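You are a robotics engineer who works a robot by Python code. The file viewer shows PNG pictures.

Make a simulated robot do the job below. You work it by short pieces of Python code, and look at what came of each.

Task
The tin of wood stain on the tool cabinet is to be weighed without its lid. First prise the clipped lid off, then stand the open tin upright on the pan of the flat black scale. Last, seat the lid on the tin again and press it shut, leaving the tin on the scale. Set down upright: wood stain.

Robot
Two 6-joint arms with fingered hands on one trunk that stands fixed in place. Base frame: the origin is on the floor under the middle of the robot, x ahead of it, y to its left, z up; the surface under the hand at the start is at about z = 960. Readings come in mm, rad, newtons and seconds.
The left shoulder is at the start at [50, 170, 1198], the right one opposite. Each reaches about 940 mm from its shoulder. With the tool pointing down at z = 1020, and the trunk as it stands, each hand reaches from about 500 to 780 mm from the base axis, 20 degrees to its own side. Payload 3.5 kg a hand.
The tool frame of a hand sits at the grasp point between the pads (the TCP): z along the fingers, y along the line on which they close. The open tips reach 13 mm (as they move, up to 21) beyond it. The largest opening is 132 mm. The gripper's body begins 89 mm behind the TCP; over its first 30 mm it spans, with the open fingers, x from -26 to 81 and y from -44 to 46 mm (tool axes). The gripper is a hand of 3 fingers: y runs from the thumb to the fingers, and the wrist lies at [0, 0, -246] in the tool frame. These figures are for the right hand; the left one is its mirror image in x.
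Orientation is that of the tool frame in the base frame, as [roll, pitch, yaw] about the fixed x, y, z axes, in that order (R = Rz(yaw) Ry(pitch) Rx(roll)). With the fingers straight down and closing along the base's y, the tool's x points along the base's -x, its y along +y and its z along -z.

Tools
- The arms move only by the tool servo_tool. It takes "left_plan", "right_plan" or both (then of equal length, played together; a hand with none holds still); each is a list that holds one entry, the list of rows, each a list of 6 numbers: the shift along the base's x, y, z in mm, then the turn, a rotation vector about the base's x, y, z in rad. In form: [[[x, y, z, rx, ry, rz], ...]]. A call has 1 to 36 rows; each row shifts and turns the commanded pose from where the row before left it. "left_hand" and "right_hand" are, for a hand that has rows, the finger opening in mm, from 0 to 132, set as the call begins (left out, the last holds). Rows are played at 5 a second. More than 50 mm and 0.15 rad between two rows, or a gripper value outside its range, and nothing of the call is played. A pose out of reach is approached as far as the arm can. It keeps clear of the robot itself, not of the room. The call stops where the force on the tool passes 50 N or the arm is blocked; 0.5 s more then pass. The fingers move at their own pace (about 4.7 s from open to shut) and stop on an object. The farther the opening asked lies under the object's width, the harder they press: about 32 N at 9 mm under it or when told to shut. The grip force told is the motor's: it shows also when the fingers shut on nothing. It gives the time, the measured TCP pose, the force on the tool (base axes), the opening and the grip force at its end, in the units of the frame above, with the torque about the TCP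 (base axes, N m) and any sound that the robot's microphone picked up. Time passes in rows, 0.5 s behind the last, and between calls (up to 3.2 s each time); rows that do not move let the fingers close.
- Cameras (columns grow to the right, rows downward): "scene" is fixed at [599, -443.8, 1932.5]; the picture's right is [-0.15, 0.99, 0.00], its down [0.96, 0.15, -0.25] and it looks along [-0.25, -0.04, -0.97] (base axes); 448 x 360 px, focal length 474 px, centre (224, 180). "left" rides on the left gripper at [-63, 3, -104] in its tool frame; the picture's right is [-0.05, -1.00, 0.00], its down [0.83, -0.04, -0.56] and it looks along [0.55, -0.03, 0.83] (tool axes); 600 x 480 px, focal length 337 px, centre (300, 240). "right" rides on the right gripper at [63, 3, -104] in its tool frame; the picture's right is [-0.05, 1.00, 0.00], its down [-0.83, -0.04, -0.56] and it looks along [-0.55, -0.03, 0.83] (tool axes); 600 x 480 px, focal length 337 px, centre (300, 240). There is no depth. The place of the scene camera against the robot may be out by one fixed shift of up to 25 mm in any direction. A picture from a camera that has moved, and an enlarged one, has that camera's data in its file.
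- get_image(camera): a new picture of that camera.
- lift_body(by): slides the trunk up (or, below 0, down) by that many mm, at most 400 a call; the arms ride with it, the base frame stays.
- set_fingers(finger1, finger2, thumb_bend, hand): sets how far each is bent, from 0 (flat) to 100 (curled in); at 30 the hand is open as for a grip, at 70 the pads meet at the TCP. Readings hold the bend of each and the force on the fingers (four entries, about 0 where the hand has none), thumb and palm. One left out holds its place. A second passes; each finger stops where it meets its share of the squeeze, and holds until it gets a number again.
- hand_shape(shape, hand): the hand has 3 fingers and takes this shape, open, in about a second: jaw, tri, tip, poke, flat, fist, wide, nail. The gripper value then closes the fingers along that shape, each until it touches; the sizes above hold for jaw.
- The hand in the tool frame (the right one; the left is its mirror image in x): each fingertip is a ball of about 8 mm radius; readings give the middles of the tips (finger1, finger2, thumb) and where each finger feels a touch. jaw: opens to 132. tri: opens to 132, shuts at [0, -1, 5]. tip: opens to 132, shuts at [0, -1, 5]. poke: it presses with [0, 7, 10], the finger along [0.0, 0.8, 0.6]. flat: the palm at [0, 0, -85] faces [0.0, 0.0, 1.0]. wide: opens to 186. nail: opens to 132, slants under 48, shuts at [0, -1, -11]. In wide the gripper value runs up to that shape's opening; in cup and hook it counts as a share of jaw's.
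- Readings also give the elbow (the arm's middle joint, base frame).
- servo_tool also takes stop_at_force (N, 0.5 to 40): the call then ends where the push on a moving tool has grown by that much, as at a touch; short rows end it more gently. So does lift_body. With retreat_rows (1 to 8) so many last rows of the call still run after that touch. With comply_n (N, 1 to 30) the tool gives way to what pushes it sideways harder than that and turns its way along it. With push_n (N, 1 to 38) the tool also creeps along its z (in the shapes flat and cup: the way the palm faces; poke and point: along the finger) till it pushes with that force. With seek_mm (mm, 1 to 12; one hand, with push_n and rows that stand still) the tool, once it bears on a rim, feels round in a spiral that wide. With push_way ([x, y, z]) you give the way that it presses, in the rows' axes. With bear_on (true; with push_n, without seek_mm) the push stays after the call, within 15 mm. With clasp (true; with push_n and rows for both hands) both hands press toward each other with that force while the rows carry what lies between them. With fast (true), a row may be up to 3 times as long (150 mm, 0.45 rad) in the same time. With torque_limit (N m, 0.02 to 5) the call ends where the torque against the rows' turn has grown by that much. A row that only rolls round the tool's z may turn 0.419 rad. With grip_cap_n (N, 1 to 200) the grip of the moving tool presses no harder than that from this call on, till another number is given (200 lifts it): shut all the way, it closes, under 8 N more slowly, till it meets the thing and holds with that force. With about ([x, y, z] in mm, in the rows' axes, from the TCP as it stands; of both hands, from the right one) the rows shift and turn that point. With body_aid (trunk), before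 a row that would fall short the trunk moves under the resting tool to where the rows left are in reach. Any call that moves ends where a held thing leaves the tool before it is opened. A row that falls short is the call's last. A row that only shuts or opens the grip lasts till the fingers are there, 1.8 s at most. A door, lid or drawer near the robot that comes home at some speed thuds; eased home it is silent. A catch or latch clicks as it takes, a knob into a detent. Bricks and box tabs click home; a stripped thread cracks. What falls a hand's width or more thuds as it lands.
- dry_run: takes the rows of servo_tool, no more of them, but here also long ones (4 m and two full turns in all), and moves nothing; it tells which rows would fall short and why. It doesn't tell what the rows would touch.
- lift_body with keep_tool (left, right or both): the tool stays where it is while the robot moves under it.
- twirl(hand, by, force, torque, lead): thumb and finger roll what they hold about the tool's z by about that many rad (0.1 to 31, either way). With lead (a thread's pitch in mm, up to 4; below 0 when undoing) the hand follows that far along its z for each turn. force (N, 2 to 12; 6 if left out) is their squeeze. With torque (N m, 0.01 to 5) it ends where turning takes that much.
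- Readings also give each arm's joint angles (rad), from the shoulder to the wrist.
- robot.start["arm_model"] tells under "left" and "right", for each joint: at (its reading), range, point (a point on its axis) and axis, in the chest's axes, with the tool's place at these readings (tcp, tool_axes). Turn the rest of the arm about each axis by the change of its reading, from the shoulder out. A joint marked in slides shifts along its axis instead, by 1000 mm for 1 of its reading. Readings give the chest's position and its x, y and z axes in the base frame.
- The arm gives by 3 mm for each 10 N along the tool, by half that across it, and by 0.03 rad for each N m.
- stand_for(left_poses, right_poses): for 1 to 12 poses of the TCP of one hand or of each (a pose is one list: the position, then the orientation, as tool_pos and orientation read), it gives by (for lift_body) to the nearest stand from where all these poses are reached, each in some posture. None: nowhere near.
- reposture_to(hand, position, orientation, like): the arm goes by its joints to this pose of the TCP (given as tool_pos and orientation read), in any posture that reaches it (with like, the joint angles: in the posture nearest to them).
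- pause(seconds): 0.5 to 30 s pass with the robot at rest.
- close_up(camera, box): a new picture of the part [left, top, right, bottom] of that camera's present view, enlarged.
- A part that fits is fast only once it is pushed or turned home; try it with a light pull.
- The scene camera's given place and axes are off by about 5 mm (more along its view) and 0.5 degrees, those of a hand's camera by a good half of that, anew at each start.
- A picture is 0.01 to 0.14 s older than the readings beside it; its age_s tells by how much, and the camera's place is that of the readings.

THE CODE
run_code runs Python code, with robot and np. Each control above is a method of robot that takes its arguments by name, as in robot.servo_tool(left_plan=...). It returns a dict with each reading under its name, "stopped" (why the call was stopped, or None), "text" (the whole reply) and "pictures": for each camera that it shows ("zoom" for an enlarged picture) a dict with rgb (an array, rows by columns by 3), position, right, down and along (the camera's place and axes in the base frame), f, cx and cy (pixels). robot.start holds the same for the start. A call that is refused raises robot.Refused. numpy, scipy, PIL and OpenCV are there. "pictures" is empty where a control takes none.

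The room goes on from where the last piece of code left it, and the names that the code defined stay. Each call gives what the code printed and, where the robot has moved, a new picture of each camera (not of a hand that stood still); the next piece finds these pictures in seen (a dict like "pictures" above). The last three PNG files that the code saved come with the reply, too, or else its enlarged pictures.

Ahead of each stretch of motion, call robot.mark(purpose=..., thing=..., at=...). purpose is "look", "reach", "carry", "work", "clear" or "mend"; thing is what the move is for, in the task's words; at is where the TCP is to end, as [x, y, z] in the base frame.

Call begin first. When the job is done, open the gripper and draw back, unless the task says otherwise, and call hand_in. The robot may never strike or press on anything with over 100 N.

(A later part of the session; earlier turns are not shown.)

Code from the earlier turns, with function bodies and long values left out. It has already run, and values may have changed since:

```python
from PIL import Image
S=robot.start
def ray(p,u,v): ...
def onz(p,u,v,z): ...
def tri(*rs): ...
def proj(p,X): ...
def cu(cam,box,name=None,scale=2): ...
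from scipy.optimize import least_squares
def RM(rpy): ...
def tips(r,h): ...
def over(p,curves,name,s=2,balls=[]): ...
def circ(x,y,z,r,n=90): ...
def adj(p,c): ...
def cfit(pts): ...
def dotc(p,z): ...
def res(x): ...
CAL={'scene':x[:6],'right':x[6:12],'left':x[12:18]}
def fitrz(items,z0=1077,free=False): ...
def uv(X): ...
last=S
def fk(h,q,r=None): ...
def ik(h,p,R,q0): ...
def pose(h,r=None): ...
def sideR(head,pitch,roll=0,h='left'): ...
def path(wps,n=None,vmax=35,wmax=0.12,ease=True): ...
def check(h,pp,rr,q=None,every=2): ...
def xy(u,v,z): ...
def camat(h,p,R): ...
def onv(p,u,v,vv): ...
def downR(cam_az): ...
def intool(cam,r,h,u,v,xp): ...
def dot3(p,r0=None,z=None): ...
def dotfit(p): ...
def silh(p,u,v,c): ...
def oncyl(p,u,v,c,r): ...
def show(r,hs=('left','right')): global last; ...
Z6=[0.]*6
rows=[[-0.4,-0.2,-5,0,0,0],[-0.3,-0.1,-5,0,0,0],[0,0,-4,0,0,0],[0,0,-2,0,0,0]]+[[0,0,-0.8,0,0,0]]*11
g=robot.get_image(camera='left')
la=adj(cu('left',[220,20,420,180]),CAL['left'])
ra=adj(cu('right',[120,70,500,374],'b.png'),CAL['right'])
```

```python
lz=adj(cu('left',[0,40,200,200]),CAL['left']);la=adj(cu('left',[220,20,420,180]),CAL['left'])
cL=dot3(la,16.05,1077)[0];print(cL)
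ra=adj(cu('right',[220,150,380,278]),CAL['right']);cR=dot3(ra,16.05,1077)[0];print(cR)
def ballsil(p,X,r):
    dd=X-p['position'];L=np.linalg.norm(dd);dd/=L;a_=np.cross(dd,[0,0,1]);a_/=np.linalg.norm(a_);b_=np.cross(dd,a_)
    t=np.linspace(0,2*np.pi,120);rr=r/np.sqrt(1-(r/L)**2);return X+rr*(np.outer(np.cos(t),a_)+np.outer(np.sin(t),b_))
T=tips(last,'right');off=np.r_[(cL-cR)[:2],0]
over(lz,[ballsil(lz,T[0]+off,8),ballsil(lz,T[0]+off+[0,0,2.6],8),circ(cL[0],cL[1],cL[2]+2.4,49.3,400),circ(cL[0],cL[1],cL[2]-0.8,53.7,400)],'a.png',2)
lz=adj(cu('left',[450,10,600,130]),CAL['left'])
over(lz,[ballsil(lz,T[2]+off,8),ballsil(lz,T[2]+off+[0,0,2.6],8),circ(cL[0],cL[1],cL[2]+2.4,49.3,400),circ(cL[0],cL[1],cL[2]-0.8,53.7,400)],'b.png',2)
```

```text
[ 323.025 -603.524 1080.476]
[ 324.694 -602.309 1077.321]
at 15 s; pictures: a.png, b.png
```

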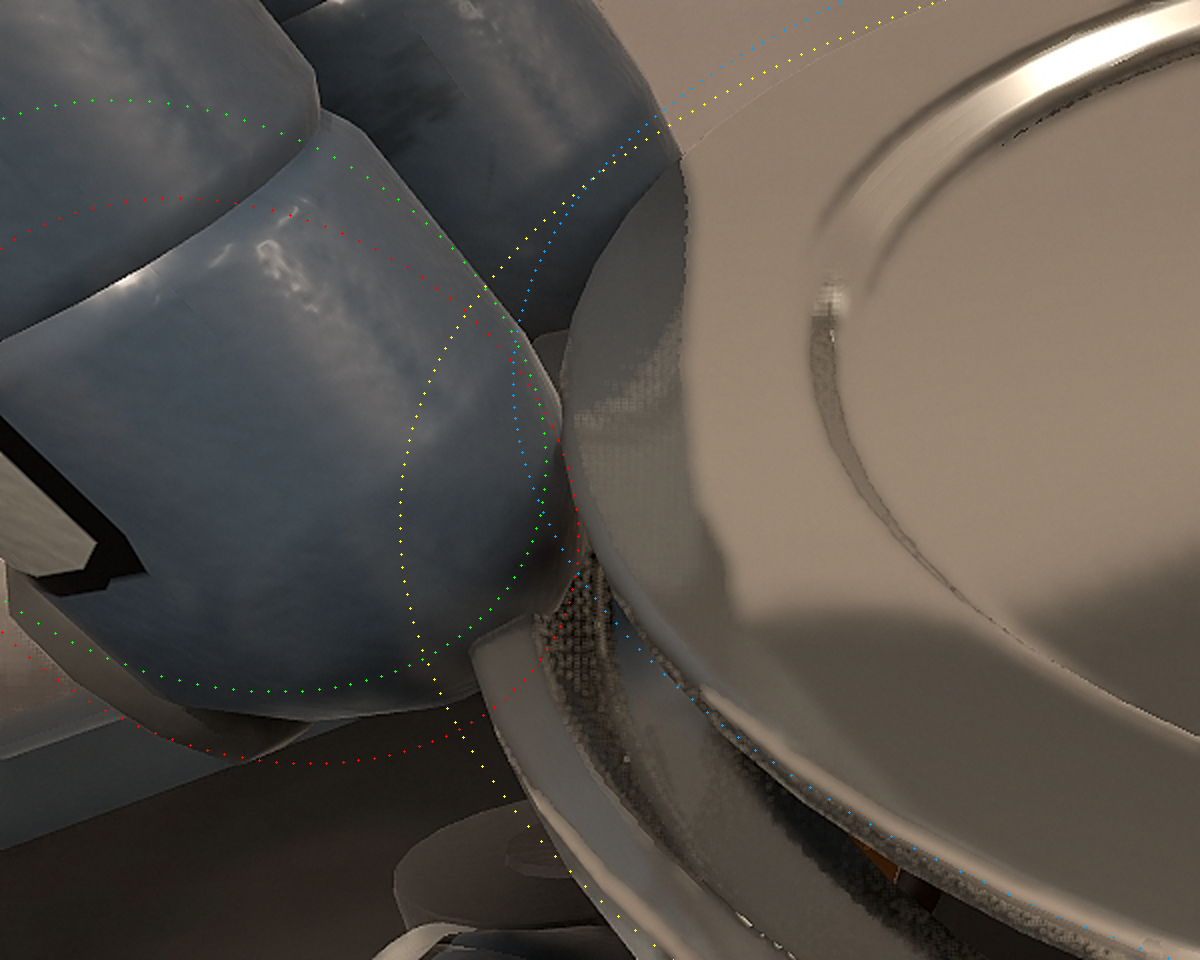

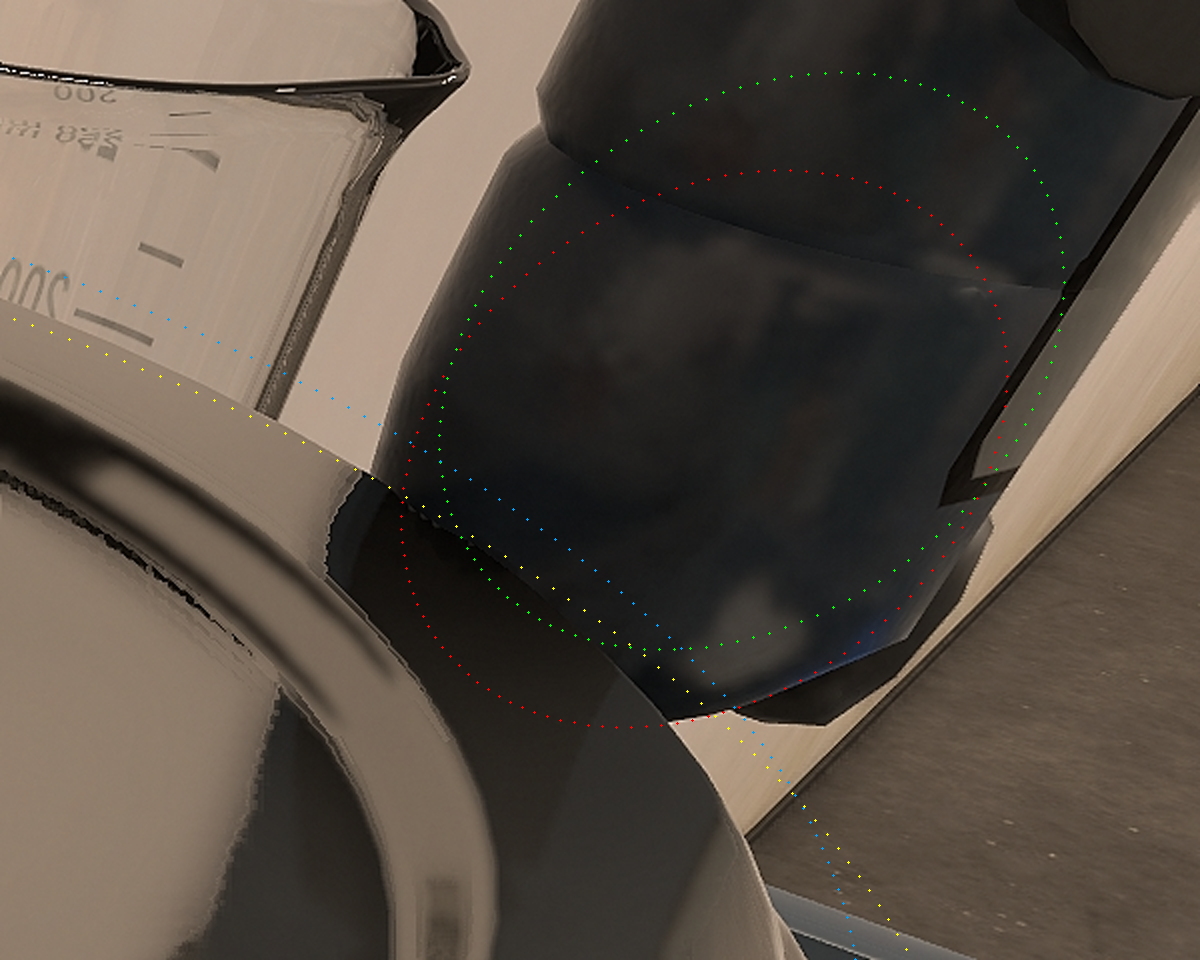

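```python
def lidpos():
    la=adj(cu('left',[220,0,420,160]),CAL['left']);ra=adj(cu('right',[220,150,380,278]),CAL['right'])
    a_=dot3(la,16.4,1077)[0];b_=dot3(ra,16.05,1077)[0];p,R=pose('right')
    print('lid by left',a_,'by right',b_,'in right tool',R.T@(b_-p))
robot.mark(purpose='work',thing='lid',at=[323.8,-602.3,1095])
show(robot.servo_tool(right_plan=[[[0,0,0.8,0,0,0]]*7],stop_at_force=14))
lidpos();cu('left',[0,0,600,480],'a.png')
```

```text
t 17.5 stopped None {'left_touch': [[-10.7, 50.4, 3.7], [12.6, 52.3, 2.1], [1.0, -53.0, -8.2]], 'heard': 'pop'}
left tool_pos=[324.9, -607.8, 1028.5] orientation=[-3.139, 1.338, 1.533] contact_force=[-0.5, -1.0, -2.3] torque=[-0.02, -0.05, 0.01] opening=94.9 grasp_force=32.2 finger forces=[15.8, 17.3, 0.0, 0.1, 33.7, 0.1] fingertips=[[-12.2, 53.9, 5.0], [12.2, 56.2, 5.8], [-0.4, -57.8, 3.9]]
right tool_pos=[323.4, -603.0, 1093.6] orientation=[-3.135, -0.002, 1.748] contact_force=[0.4, -0.2, 0.5] torque=[-0.01, 0.01, 0.01] opening=88.2 grasp_force=1.2 finger forces=[0.1, 0.0, 0.0, 0.0, 0.3, 0.0] fingertips=[[12.1, 51.7, 5.4], [-11.9, 51.9, 4.3], [-0.2, -52.0, 4.8]]
lid by left [ 316.572 -608.531 1080.377] by right [ 318.537 -604.523 1080.74 ] in right tool [-0.667 -4.971 12.892]
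at 17 s; pictures: scene, right, a.png
```

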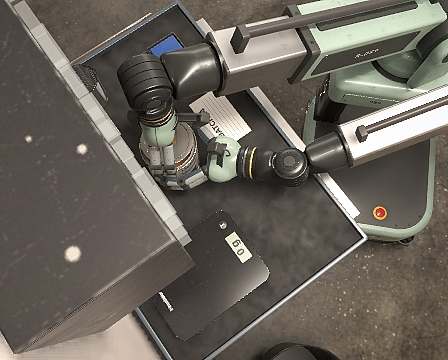

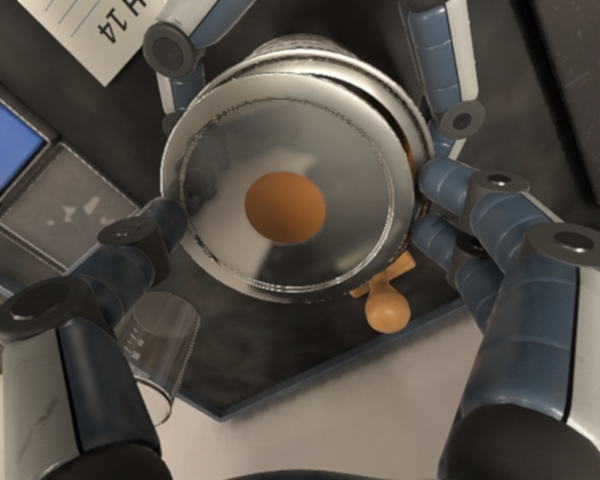

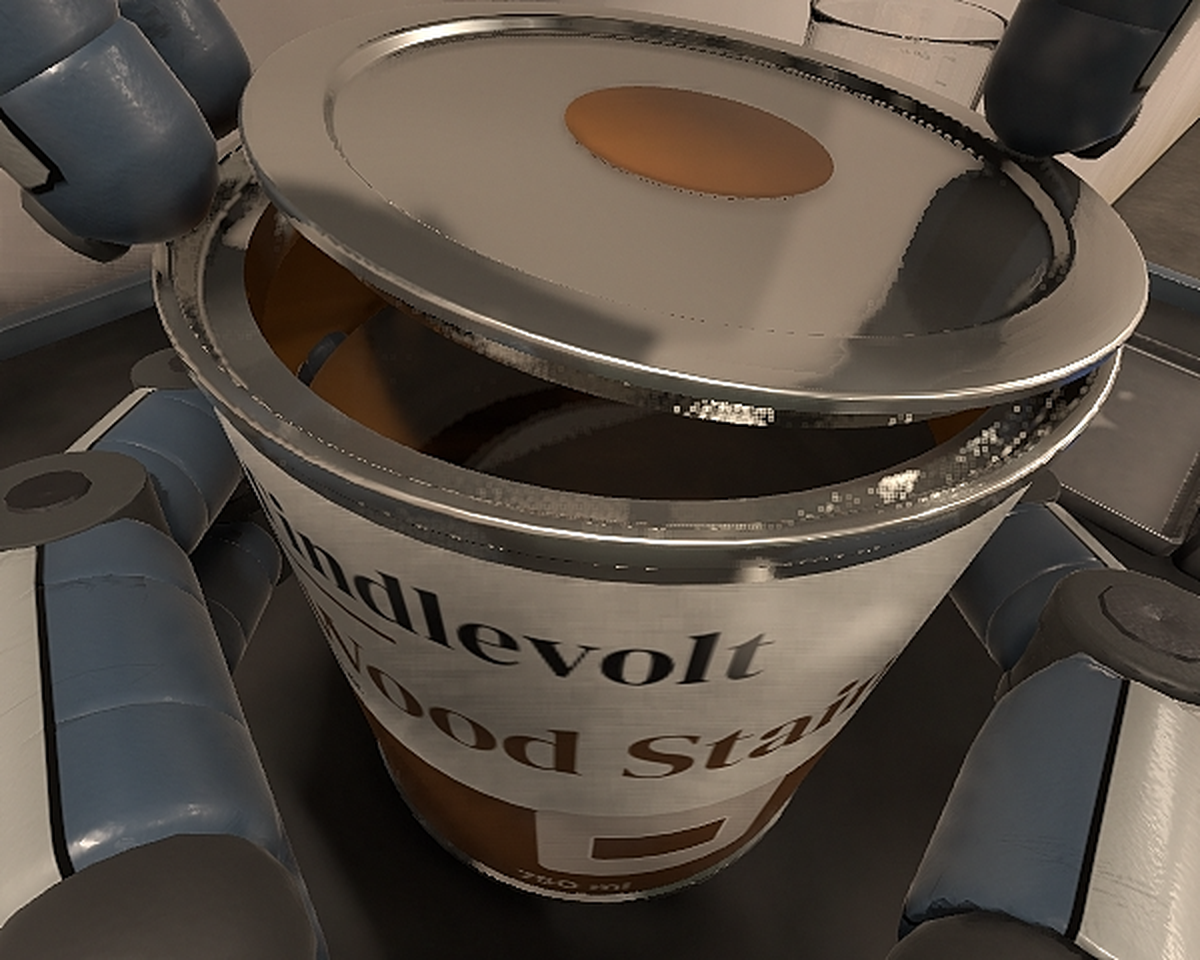

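```python
m1=cu('left',[40,0,240,160],'a.png');m2=cu('left',[400,0,600,160],'b.png');m3=cu('right',[120,40,480,328],'c.png')
m4=robot.get_image(camera='left')['pictures']['left']
```

```text
at 17 s; pictures: a.png, b.png, c.png
```

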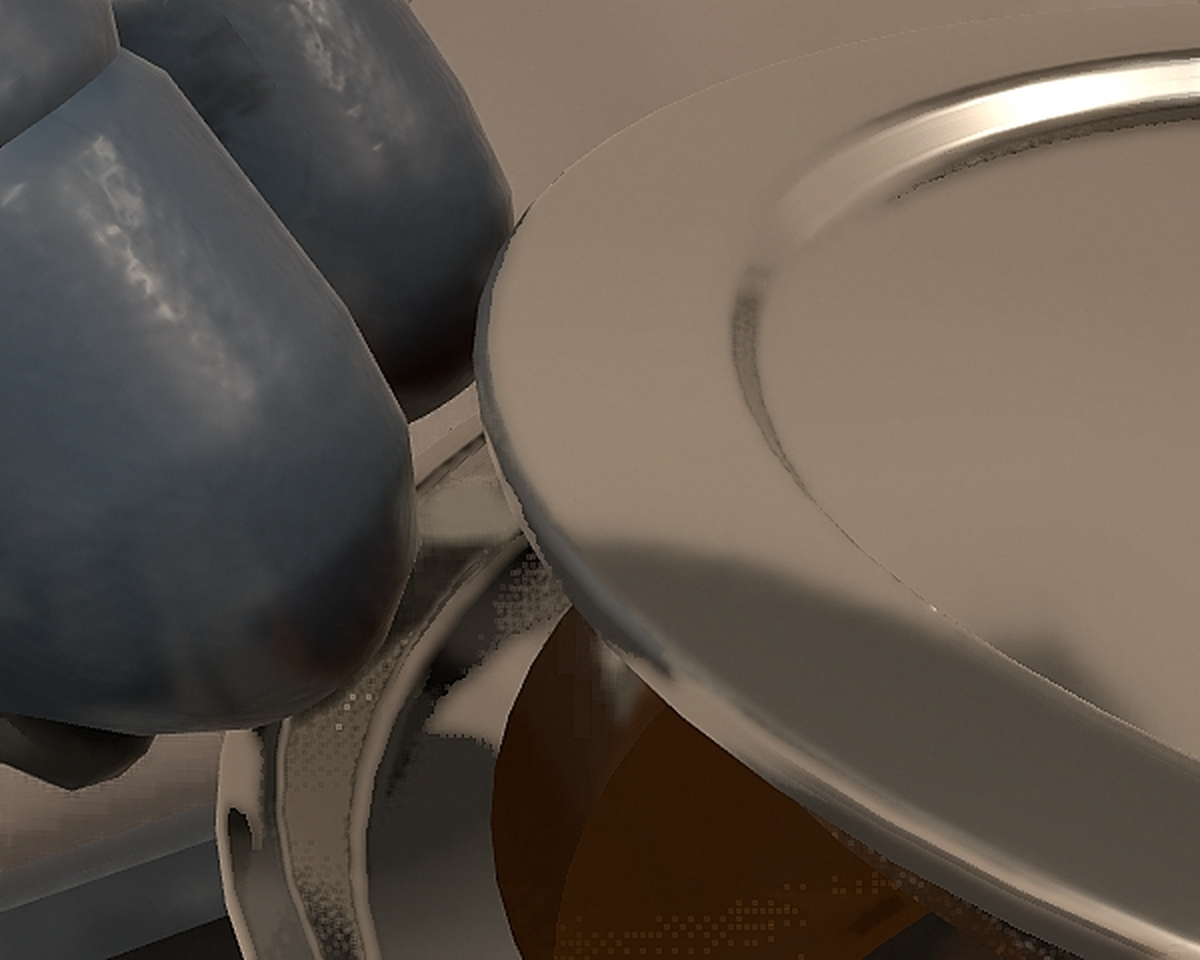

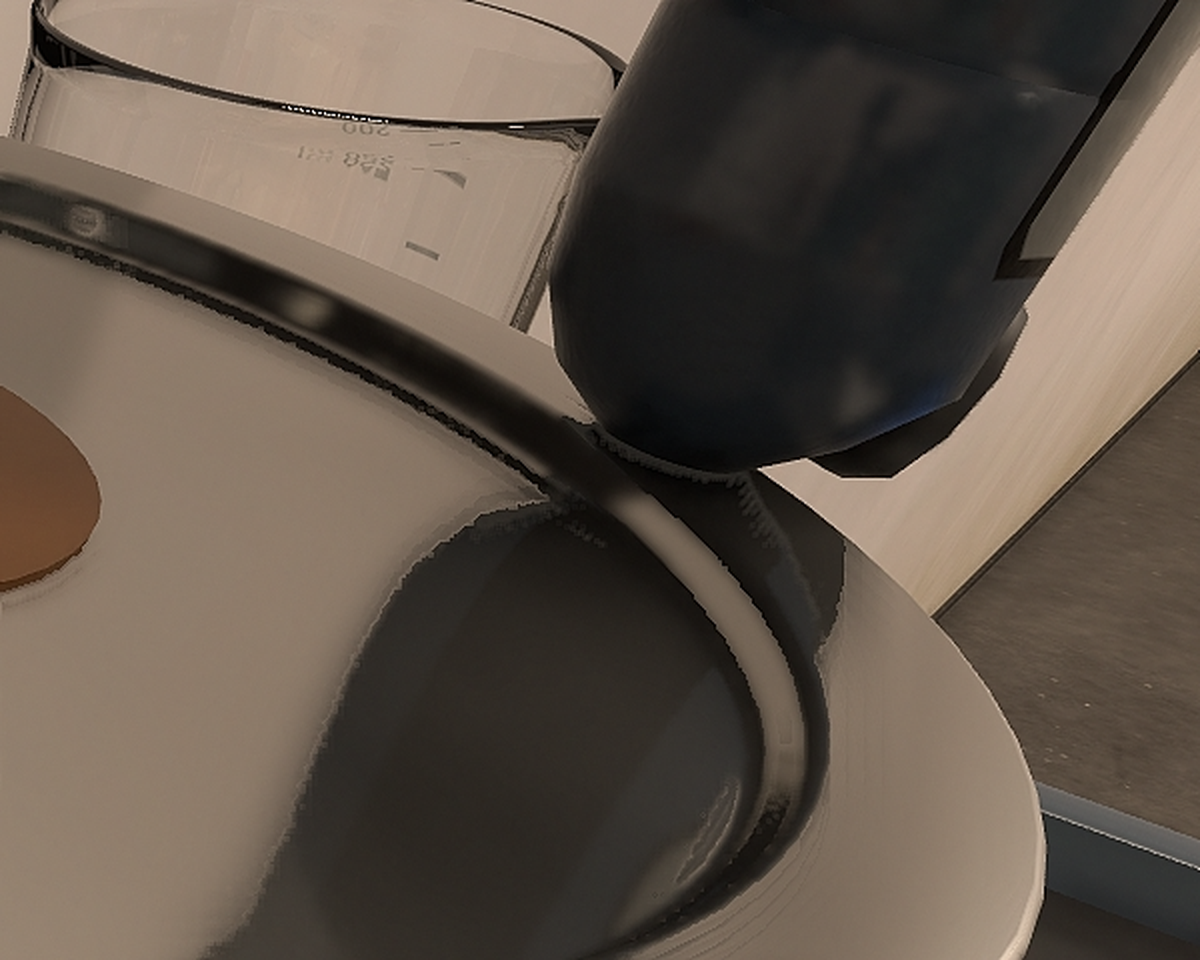

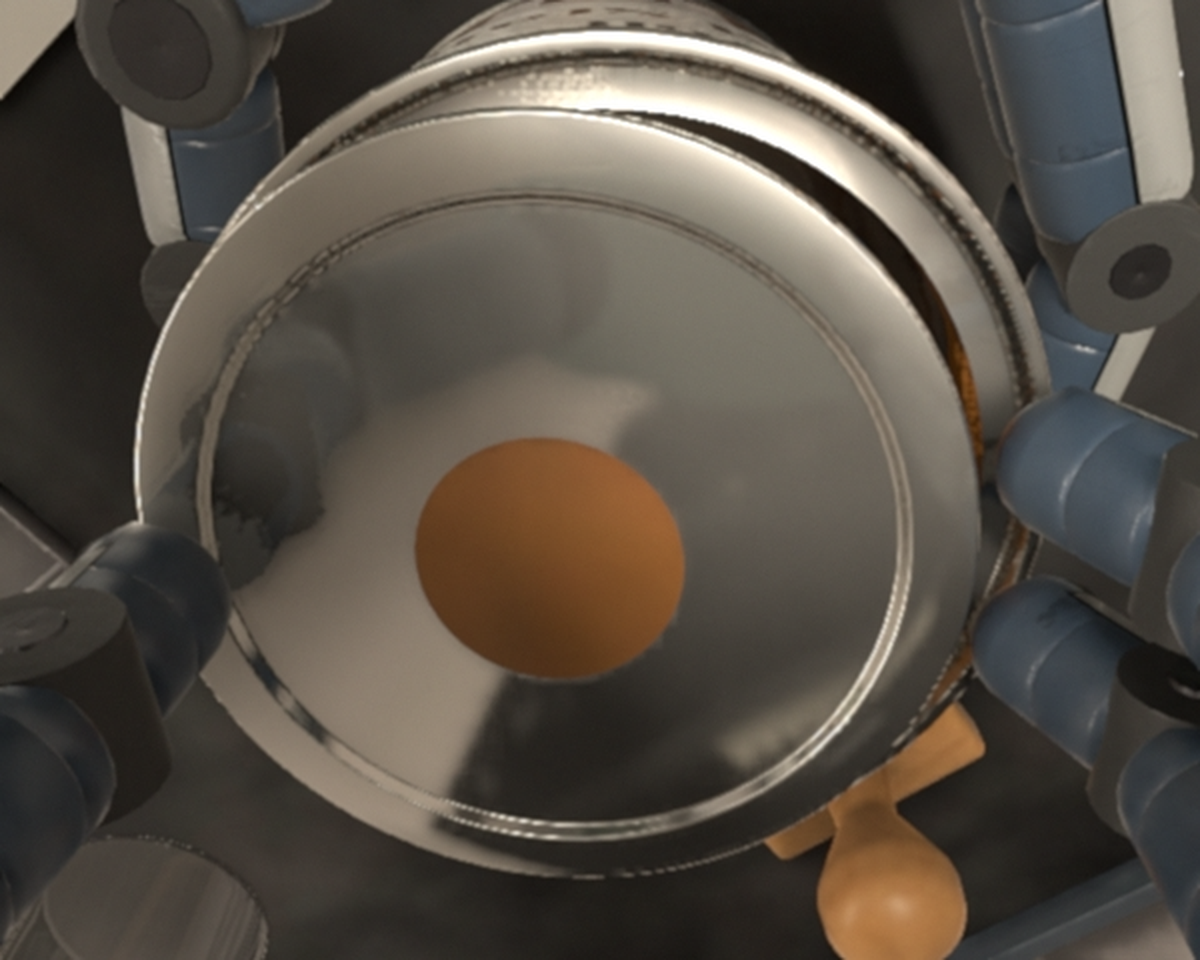

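```python
def basis(tx,ty):
    n=np.array([-tx,-ty,1.]);n/=np.linalg.norm(n);a_=np.cross([0,1,0],n);a_/=np.linalg.norm(a_);return a_,np.cross(n,a_),n
def raycirc(p,u,v,c,n,r):
    # signed distance of a ray to a circle (outside positive)
    o,dd=ray(p,u,v);X=o+dd*((c-o)@n)/(dd@n);sg=np.sign(np.linalg.norm(X-c)-r)
    Q=c+r*(X-c)/np.linalg.norm(X-c)
    a_=(Q-c)/r;b_=np.cross(n,a_);t=np.linspace(-0.5,0.5,801)
    Qs=c+r*(np.outer(np.cos(t),a_)+np.outer(np.sin(t),b_))
    return sg*np.min(np.linalg.norm(np.cross(Qs-o,dd),axis=1))
def fitring(items,c0,r,tube,tilt=True,fitr=False):
    def f(q):
        n=basis(*(q[3:5] if tilt else (0,0)))[2];rr=q[5] if fitr else r
        return [raycirc(p,u/s,v/s,q[:3],n,rr-tube)-tube for p,s,pts in items for u,v in pts]+[1e-3*q[3],1e-3*q[4],1e-3*(q[5]-r)]
    s=least_squares(f,np.r_[c0,0,0,r],diff_step=1e-5,x_scale=[1,1,1,.02,.02,1],jac='3-point');return s.x,np.abs(s.fun).max()
M1=adj(m1,CAL['left']);M2=adj(m2,CAL['left']);M3=adj(m3,CAL['right']);M4=adj(m4,CAL['left'])
def fitring(items,c0,r,tube,tilt=True,fitr=False):
    c0=np.array(c0,float)
    def f(w):
        q=w-10;n=basis(*(q[3:5]/50 if tilt else (0,0)))[2];rr=r+q[5] if fitr else r
        return [raycirc(p,u/s,v/s,c0+q[:3],n,rr-tube)-tube for p,s,pts in items for u,v in pts]+list(1e-3*q[3:])
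    s=least_squares(f,np.zeros(6)+10,diff_step=5e-3,jac='3-point');q=s.x-10
    return np.r_[c0+q[:3],q[3:5]/50,r+q[5]],np.abs(s.fun).max()
lidL=[(M1,2,[(474,350),(560,174),(750,72),(1100,8),(600,635),(830,820)]),(M2,2,[(0,135),(300,218),(520,328),(850,540),(1046,850)]),(M4,2,[(900,415),(1100,367)])]
lidR=[(M3,2,[(135,450),(210,248),(350,143),(530,108),(830,212),(981,520),(900,745),(600,878),(350,808),(220,695)])]
print('lid L',fitring(lidL,[318,-605,1083],49.5,1.0));print('lid R',fitring(lidR,[318,-605,1083],49.5,1.0))
rimL=[(M4,2,[(152,270),(165,330),(1124,355),(1105,410),(1060,458)]),(M1,2,[(415,425),(470,388)])]
rimR=[(M3,2,[(230,222),(400,70),(900,130),(1000,255),(1050,370),(1030,570),(960,695)])]
print('rim L',fitring(rimL,[324,-603,1077],54,1.0,False));print('rim R',fitring(rimR,[324,-603,1077],54,1.0,False))
print('hole R',fitring([(M3,2,[(620,112),(760,140),(880,222),(960,340),(985,450)])],[324,-603,1073],45,0,False))
print(tips(last,'right'))
```

```text
lid L (array([ 315.986, -606.454, 1081.821,    0.088,    0.004,   49.5  ]), np.float64(0.45113149713759393))
lid R (array([ 318.084, -604.555, 1081.686,    0.113,    0.019,   49.5  ]), np.float64(0.28865455652600747))
rim L (array([ 322.53 , -604.199, 1075.063,    0.   ,    0.   ,   54.   ]), np.float64(0.2921266940918493))
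rim R (array([ 324.787, -602.428, 1073.794,    0.   ,    0.   ,   54.   ]), np.float64(0.4357133200654939))
hole R (array([ 324.076, -600.2  , 1077.827,    0.   ,    0.   ,   45.   ]), np.float64(0.17937711675596585))
[[ 372.119 -581.971 1087.883]
 [ 376.554 -605.561 1088.934]
 [ 272.218 -612.36  1089.143]]
at 17 s; pictures: none, as the robot has not moved
```

```python
robot.mark(purpose='mend',thing='lid',at=[322.7,-603,1089])
print(last['right_bend'])
show(robot.set_fingers(thumb_bend=35.5,hand='right'))
lidpos();cu('left',[0,0,600,480],'a.png');m3=cu('right',[120,40,480,328],'c.png')
```

```text
[43.0, 43.0, 44.0]
t 18.5 stopped None {'left_mean force': [-0.57, -0.61, -1.56], 'left_touch': [[-11.1, 49.8, 4.2], [11.9, 52.1, 2.2], [0.3, -53.4, -8.0]], 'right_mean force': [-0.14, -0.19, 0.12]}
left tool_pos=[324.9, -607.8, 1028.5] orientation=[-3.141, 1.338, 1.533] contact_force=[-1.0, -0.8, -3.0] torque=[-0.06, -0.06, 0.0] opening=94.9 grasp_force=31.8 finger forces=[15.9, 17.2, 0.1, 0.2, 33.7, 0.0] fingertips=[[-12.2, 53.9, 5.0], [12.2, 56.2, 5.8], [-0.4, -57.8, 3.9]]
right tool_pos=[323.4, -603.0, 1093.5] orientation=[-3.135, -0.002, 1.748] contact_force=[0.2, 0.2, 0.3] torque=[0.06, -0.01, -0.01] opening=105.8 grasp_force=0.1 finger forces=[0.0, 0.0, 0.1, 0.1, 0.0, 0.1] fingertips=[[12.8, 52.8, 5.4], [-11.3, 52.8, 5.1], [0.2, -67.4, 3.6]]
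lid by left [ 313.512 -607.101 1077.028] by right [ 315.734 -604.788 1077.196] in right tool [-0.441 -7.754 16.354]
at 19 s; pictures: scene, right, a.png, c.png
```

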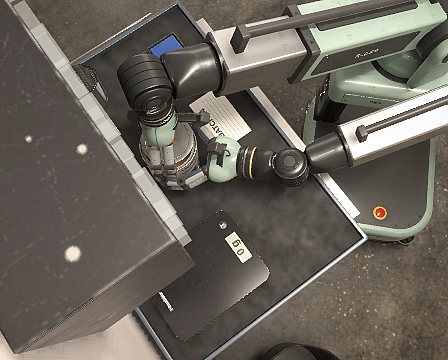

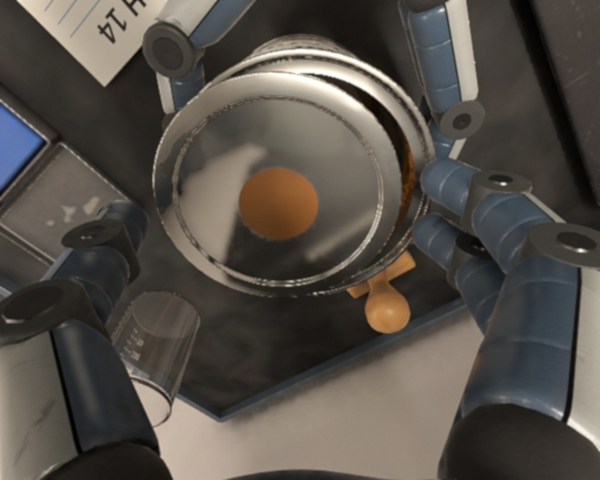

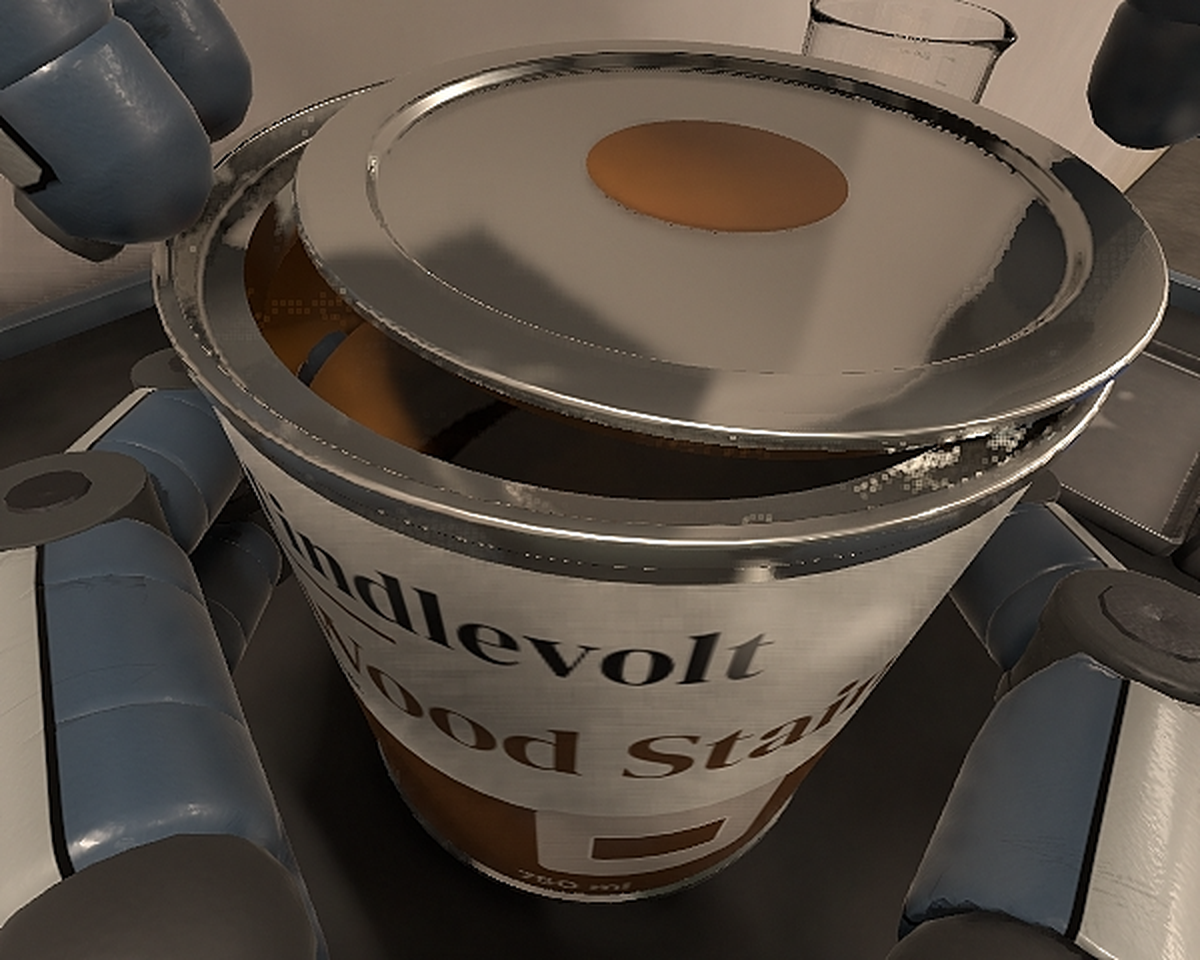

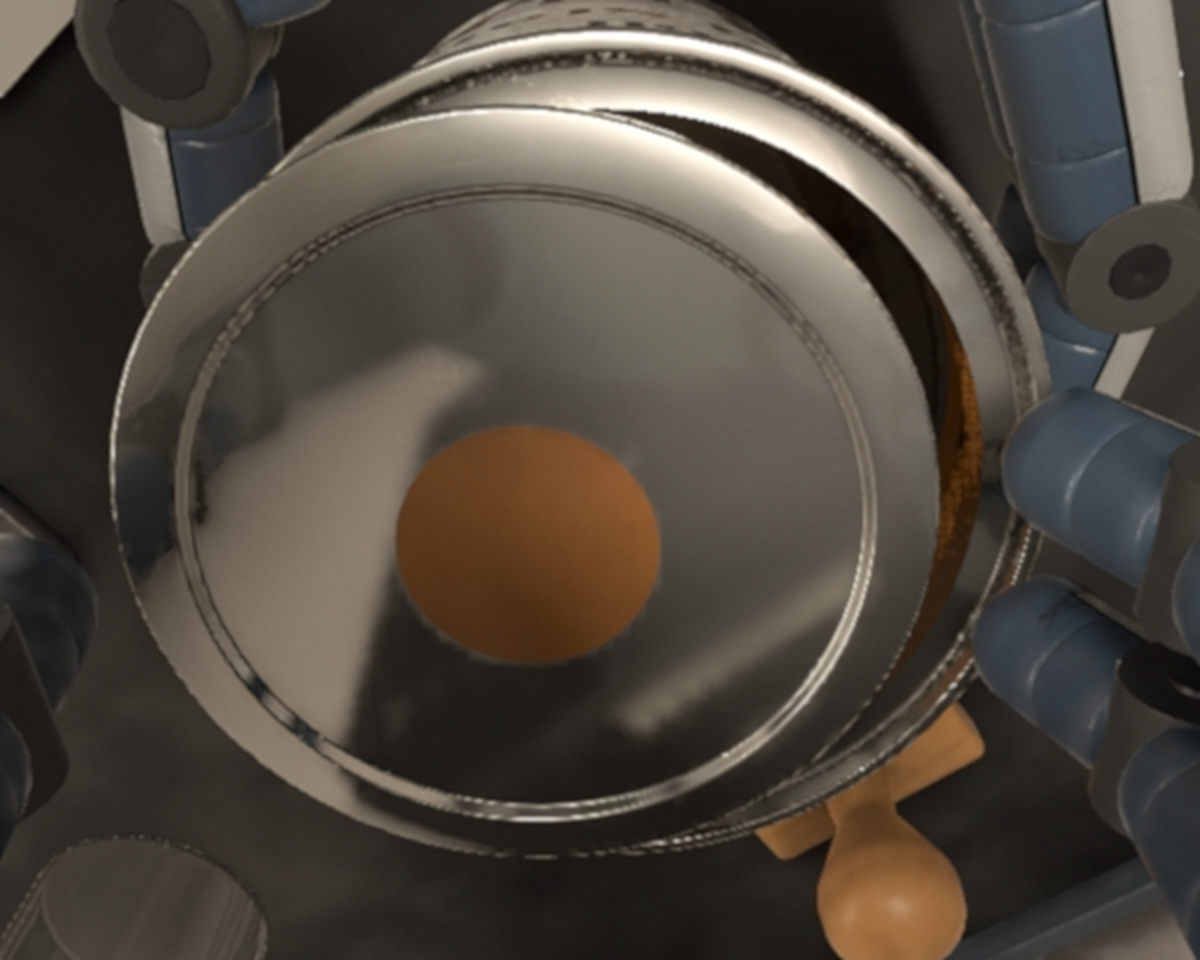

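```python
w=-0.027*np.array([-0.174,0.985,0])
rows=[[-3.8,-0.9,0,*(w/3)],[-3.7,-0.9,-1.5,*(w/3)],[0,0,-2.5,*(w/3)]]+[[0,0,-0.7,0,0,0]]*8
robot.mark(purpose='mend',thing='lid',at=[315.9,-604.8,1086])
show(robot.servo_tool(right_plan=[rows],right_hand=104,stop_at_force=2.5))
lidpos();cu('left',[0,0,600,480],'a.png')
```

```text
t 20.9 stopped stopped in row 10 (right hand): the force on the tool changed by as much as was asked; the commanded pose now lies on the row's line, as far along as the tool got {'left_touch': [[-11.2, 50.0, 3.8], [12.2, 52.1, 2.1], [0.1, -53.2, -8.3]], 'right_touch': [[10.6, 60.2, 12.6], None, None], 'stopped in row 10 (right hand)': "the force on the tool changed by as much as was asked; the commanded pose now lies on the row's line, as far along as the tool got"}
left tool_pos=[324.8, -607.8, 1028.3] orientation=[-3.141, 1.338, 1.533] contact_force=[1.4, 0.9, -0.9] torque=[-0.01, -0.02, -0.02] opening=94.9 grasp_force=32.2 finger forces=[16.4, 17.8, 0.1, 0.0, 33.3, 0.0] fingertips=[[-12.2, 53.9, 5.0], [12.2, 56.2, 5.8], [-0.4, -57.8, 3.9]]
right tool_pos=[316.3, -604.3, 1088.2] orientation=[3.116, -0.003, 1.749] contact_force=[0.1, 0.2, 2.2] torque=[0.03, -0.02, 0.0] opening=103.5 grasp_force=0.0 finger forces=[0.7, 0.1, 0.0, 0.0, 0.0, 0.0] fingertips=[[12.0, 60.0, 4.5], [-11.6, 60.6, 5.0], [-0.8, -61.5, 4.5]]
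lid by left [ 314.367 -606.586 1077.122] by right [ 317.234 -602.94  1076.752] in right tool [ 1.139  0.867 11.478]
at 21 s; pictures: scene, right, a.png
```

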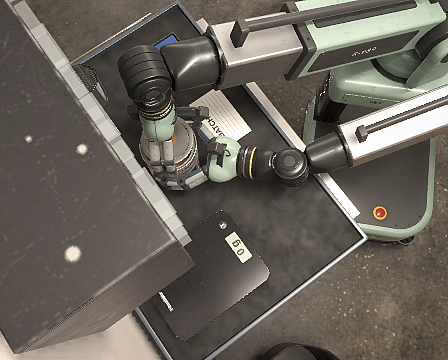

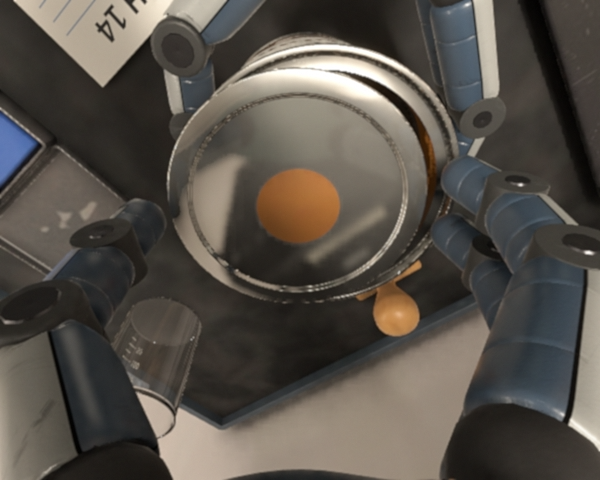

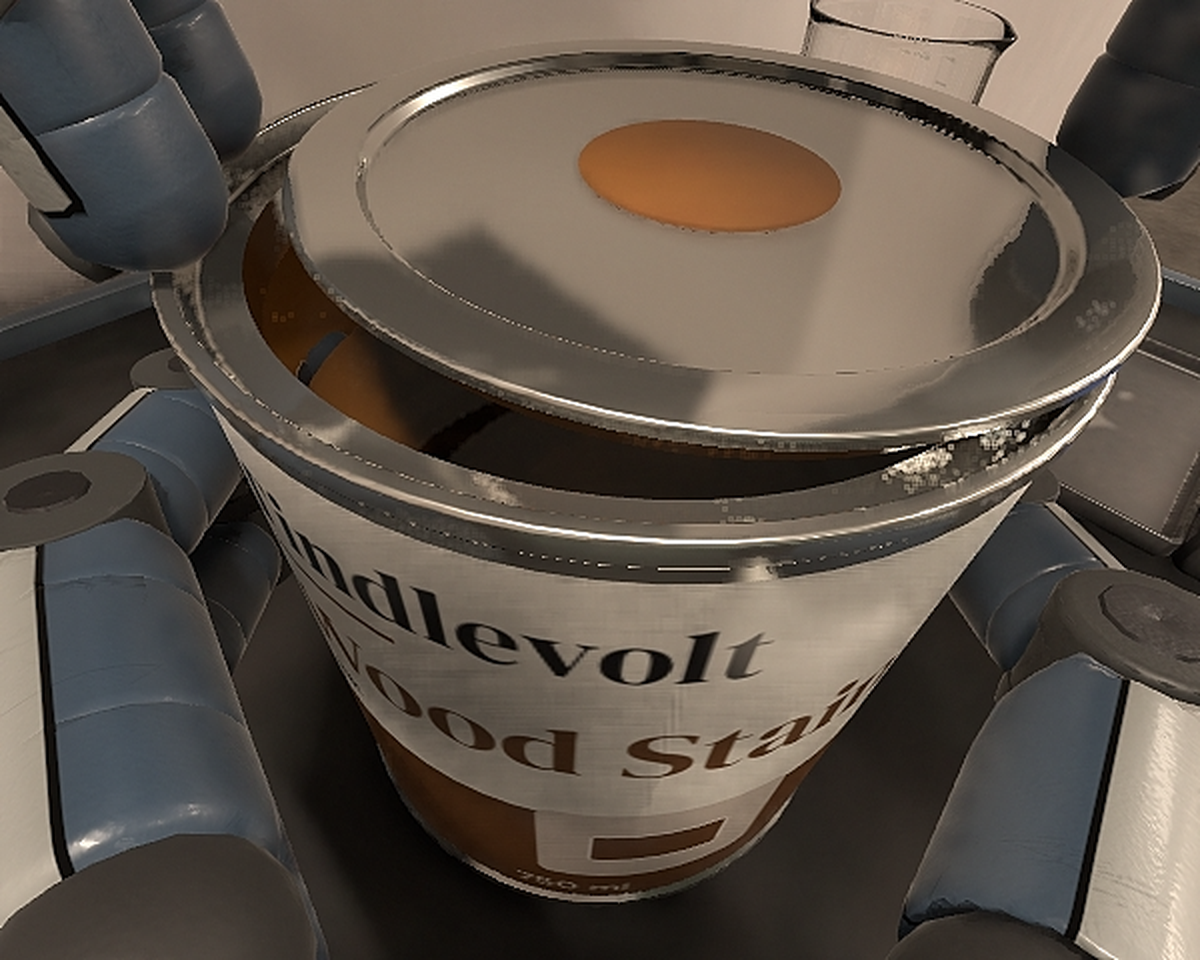

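```python
rows=[[0,0.4,-1.0,0,0,0],[0,0.3,-1.0,0,0,0],[0,0,-1.0,0,0,0],Z6,Z6]
show(robot.servo_tool(right_plan=[rows],right_hand=94,grip_cap_n=7))
lidpos();cu('left',[0,0,600,480],'a.png')
```

```text
t 22.1 stopped None {'left_mean force': [1.78, -0.25, 0.39], 'left_touch': [[-10.8, 49.9, 3.7], [11.0, 52.2, 2.1], [-0.3, -53.1, -8.1]], 'right_mean force': [-0.39, 0.0, 6.51], 'right_touch': [[11.0, 53.6, 9.7], [-10.6, 53.5, 9.8], [-1.1, -50.8, 4.4]]}
left tool_pos=[324.7, -607.8, 1028.3] orientation=[-3.141, 1.338, 1.533] contact_force=[1.1, 0.3, -0.1] torque=[-0.02, -0.06, 0.0] opening=94.9 grasp_force=32.2 finger forces=[16.8, 18.2, 0.0, 0.0, 33.1, 0.1] fingertips=[[-12.2, 53.9, 5.0], [12.2, 56.2, 5.8], [-0.4, -57.8, 3.9]]
right tool_pos=[316.9, -603.1, 1087.0] orientation=[3.109, -0.004, 1.748] contact_force=[1.1, 0.4, 6.5] torque=[0.08, -0.16, -0.01] opening=98.4 grasp_force=7.4 finger forces=[3.7, 3.9, 0.1, 0.1, 5.3, 0.1] fingertips=[[12.7, 57.9, 4.6], [-12.5, 57.4, 4.7], [0.0, -57.0, 3.1]]
lid by left [ 316.394 -605.655 1077.151] by right [ 318.006 -603.467 1077.558] in right tool [-0.594  0.716  9.468]
at 22 s; pictures: scene, right, a.png
```

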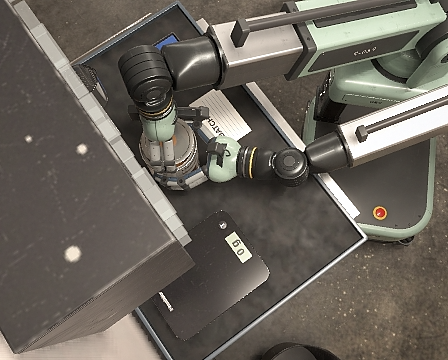

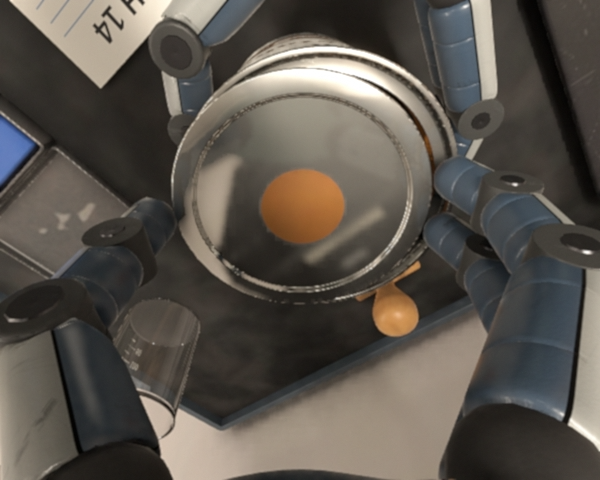

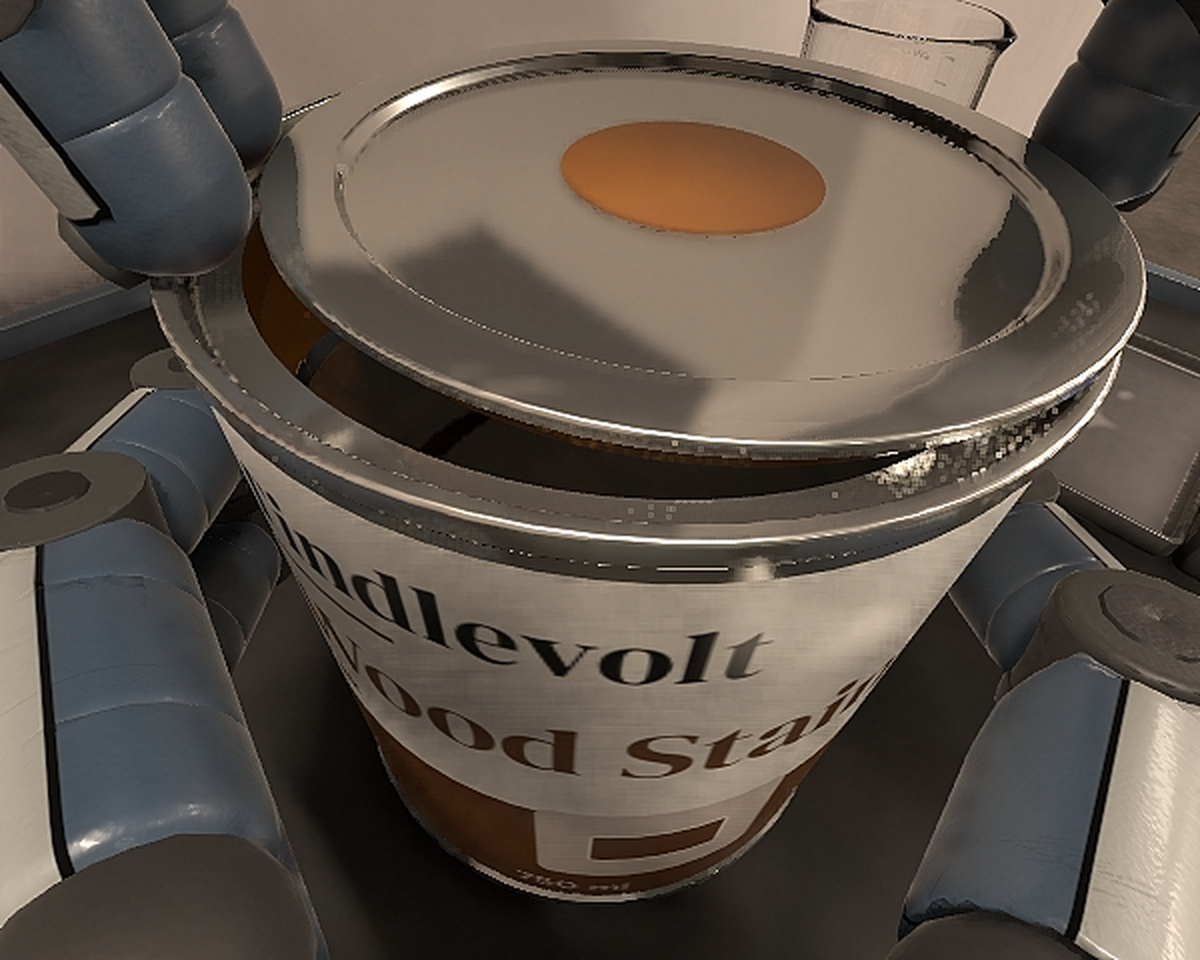

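```python
robot.mark(purpose='carry',thing='lid',at=[316.9,-603.1,1097])
rows=[[0,0,dz,0,0,0] for dz in (1,1.5,2,2.5,3,2)]
show(robot.servo_tool(right_plan=[rows]))
lidpos();cu('left',[0,0,600,480],'a.png')
```

```text
t 23.9 stopped None {'left_touch': [[-11.0, 50.5, 4.4], [11.9, 52.2, 2.0], [-0.2, -53.0, -8.2]], 'right_touch': [[8.2, 57.1, 12.5], None, [-0.7, -46.3, 6.5]]}
left tool_pos=[324.7, -607.9, 1028.3] orientation=[-3.141, 1.338, 1.533] contact_force=[2.0, 0.5, 1.3] torque=[0.02, -0.04, 0.0] opening=94.9 grasp_force=32.0 finger forces=[16.6, 17.9, 0.0, 0.0, 33.4, 0.1] fingertips=[[-12.2, 53.9, 5.0], [12.2, 56.2, 5.8], [-0.4, -57.8, 3.9]]
right tool_pos=[315.6, -604.6, 1097.6] orientation=[3.117, -0.001, 1.748] contact_force=[-0.4, -0.8, 0.1] torque=[-0.01, 0.03, -0.01] opening=89.3 grasp_force=1.1 finger forces=[1.2, 0.1, 0.1, 0.0, 1.0, 0.0] fingertips=[[11.8, 55.2, 4.1], [-11.8, 51.2, 5.4], [0.2, -54.2, 3.5]]
lid by left [ 318.787 -612.946 1080.903] by right [ 323.167 -603.661 1081.44 ] in right tool [-0.426  7.214 16.342]
at 24 s; pictures: scene, right, a.png
```

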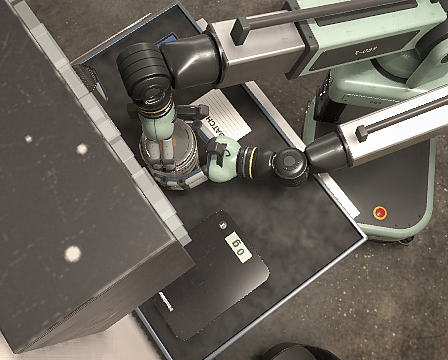

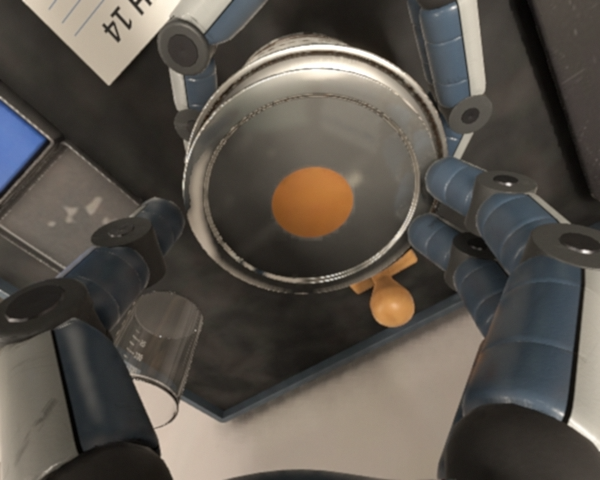

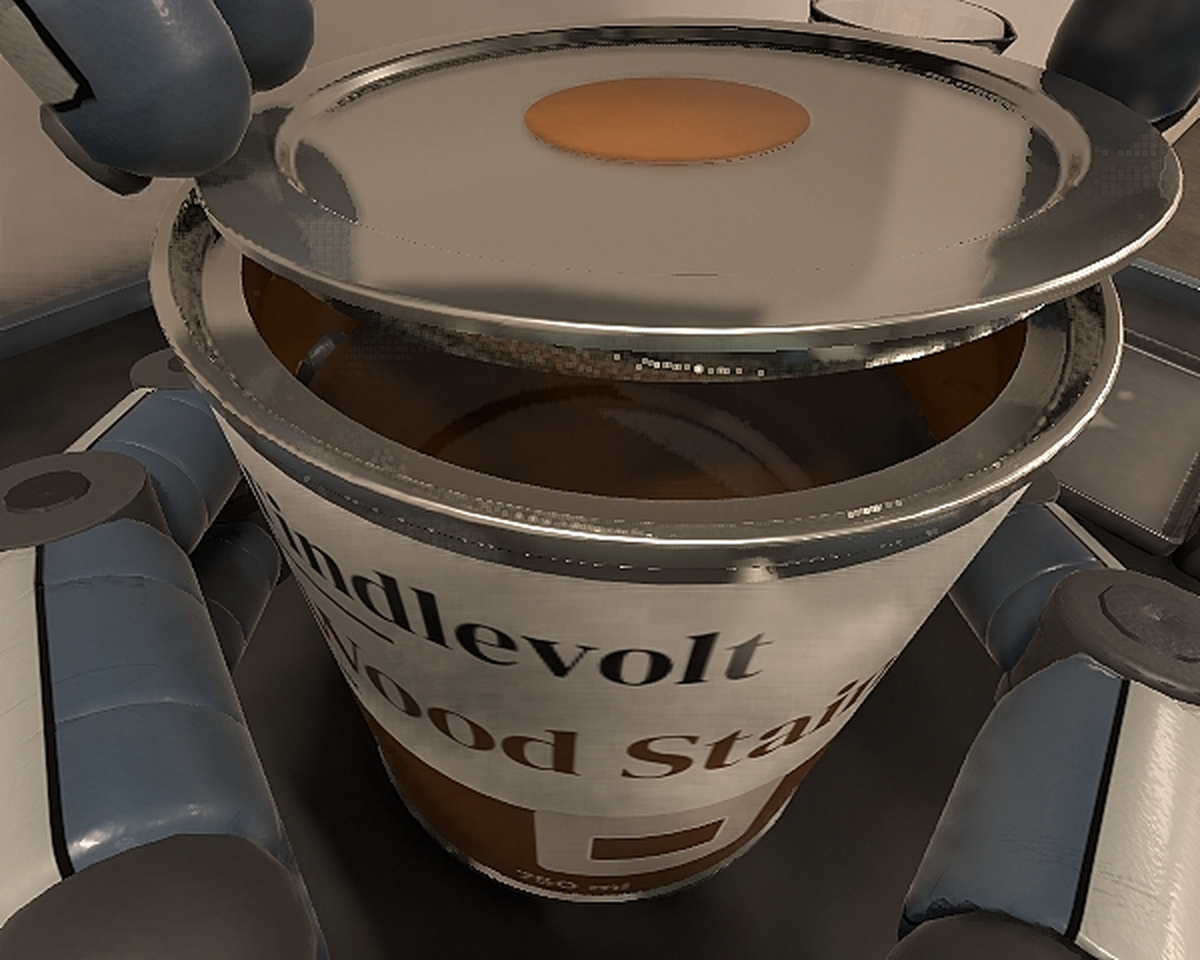

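```python
w=0.018*np.array([-0.174,0.985,0])
rows=[[1.5,0.3,-2.5,*(w/4)],[2,0.4,-1.5,*(w/4)],[2.5,0.6,0,*(w/4)],[2,0.4,0,*(w/4)]]
robot.mark(purpose='mend',thing='lid',at=[323.9,-602.5,1084])
show(robot.servo_tool(right_plan=[rows],right_hand=116))
lidpos();cu('left',[0,0,600,480],'a.png')
```

```text
t 25.2 stopped None {'left_touch': [[-11.1, 50.5, 4.3], [12.0, 52.2, 1.8], [0.3, -53.3, -7.7]]}
left tool_pos=[324.7, -607.9, 1028.3] orientation=[-3.141, 1.338, 1.533] contact_force=[1.0, -0.4, -0.2] torque=[-0.03, -0.04, -0.02] opening=94.9 grasp_force=32.0 finger forces=[16.6, 18.0, 0.1, 0.0, 33.4, 0.0] fingertips=[[-12.2, 53.9, 5.0], [12.2, 56.2, 5.8], [-0.4, -57.8, 3.9]]
right tool_pos=[323.8, -603.7, 1092.2] orientation=[3.134, 0.002, 1.747] contact_force=[-0.4, 0.1, 0.1] torque=[-0.01, 0.01, -0.01] opening=116.1 grasp_force=0.1 finger forces=[0.0, 0.1, 0.1, 0.1, 0.0, 0.0] fingertips=[[12.0, 65.3, 5.2], [-12.8, 65.4, 4.5], [-0.2, -67.5, 4.8]]
lid by left [ 326.959 -607.221 1077.169] by right [ 328.877 -605.491 1077.187] in right tool [-2.623  4.57  15.054]
at 25 s; pictures: scene, right, a.png
```

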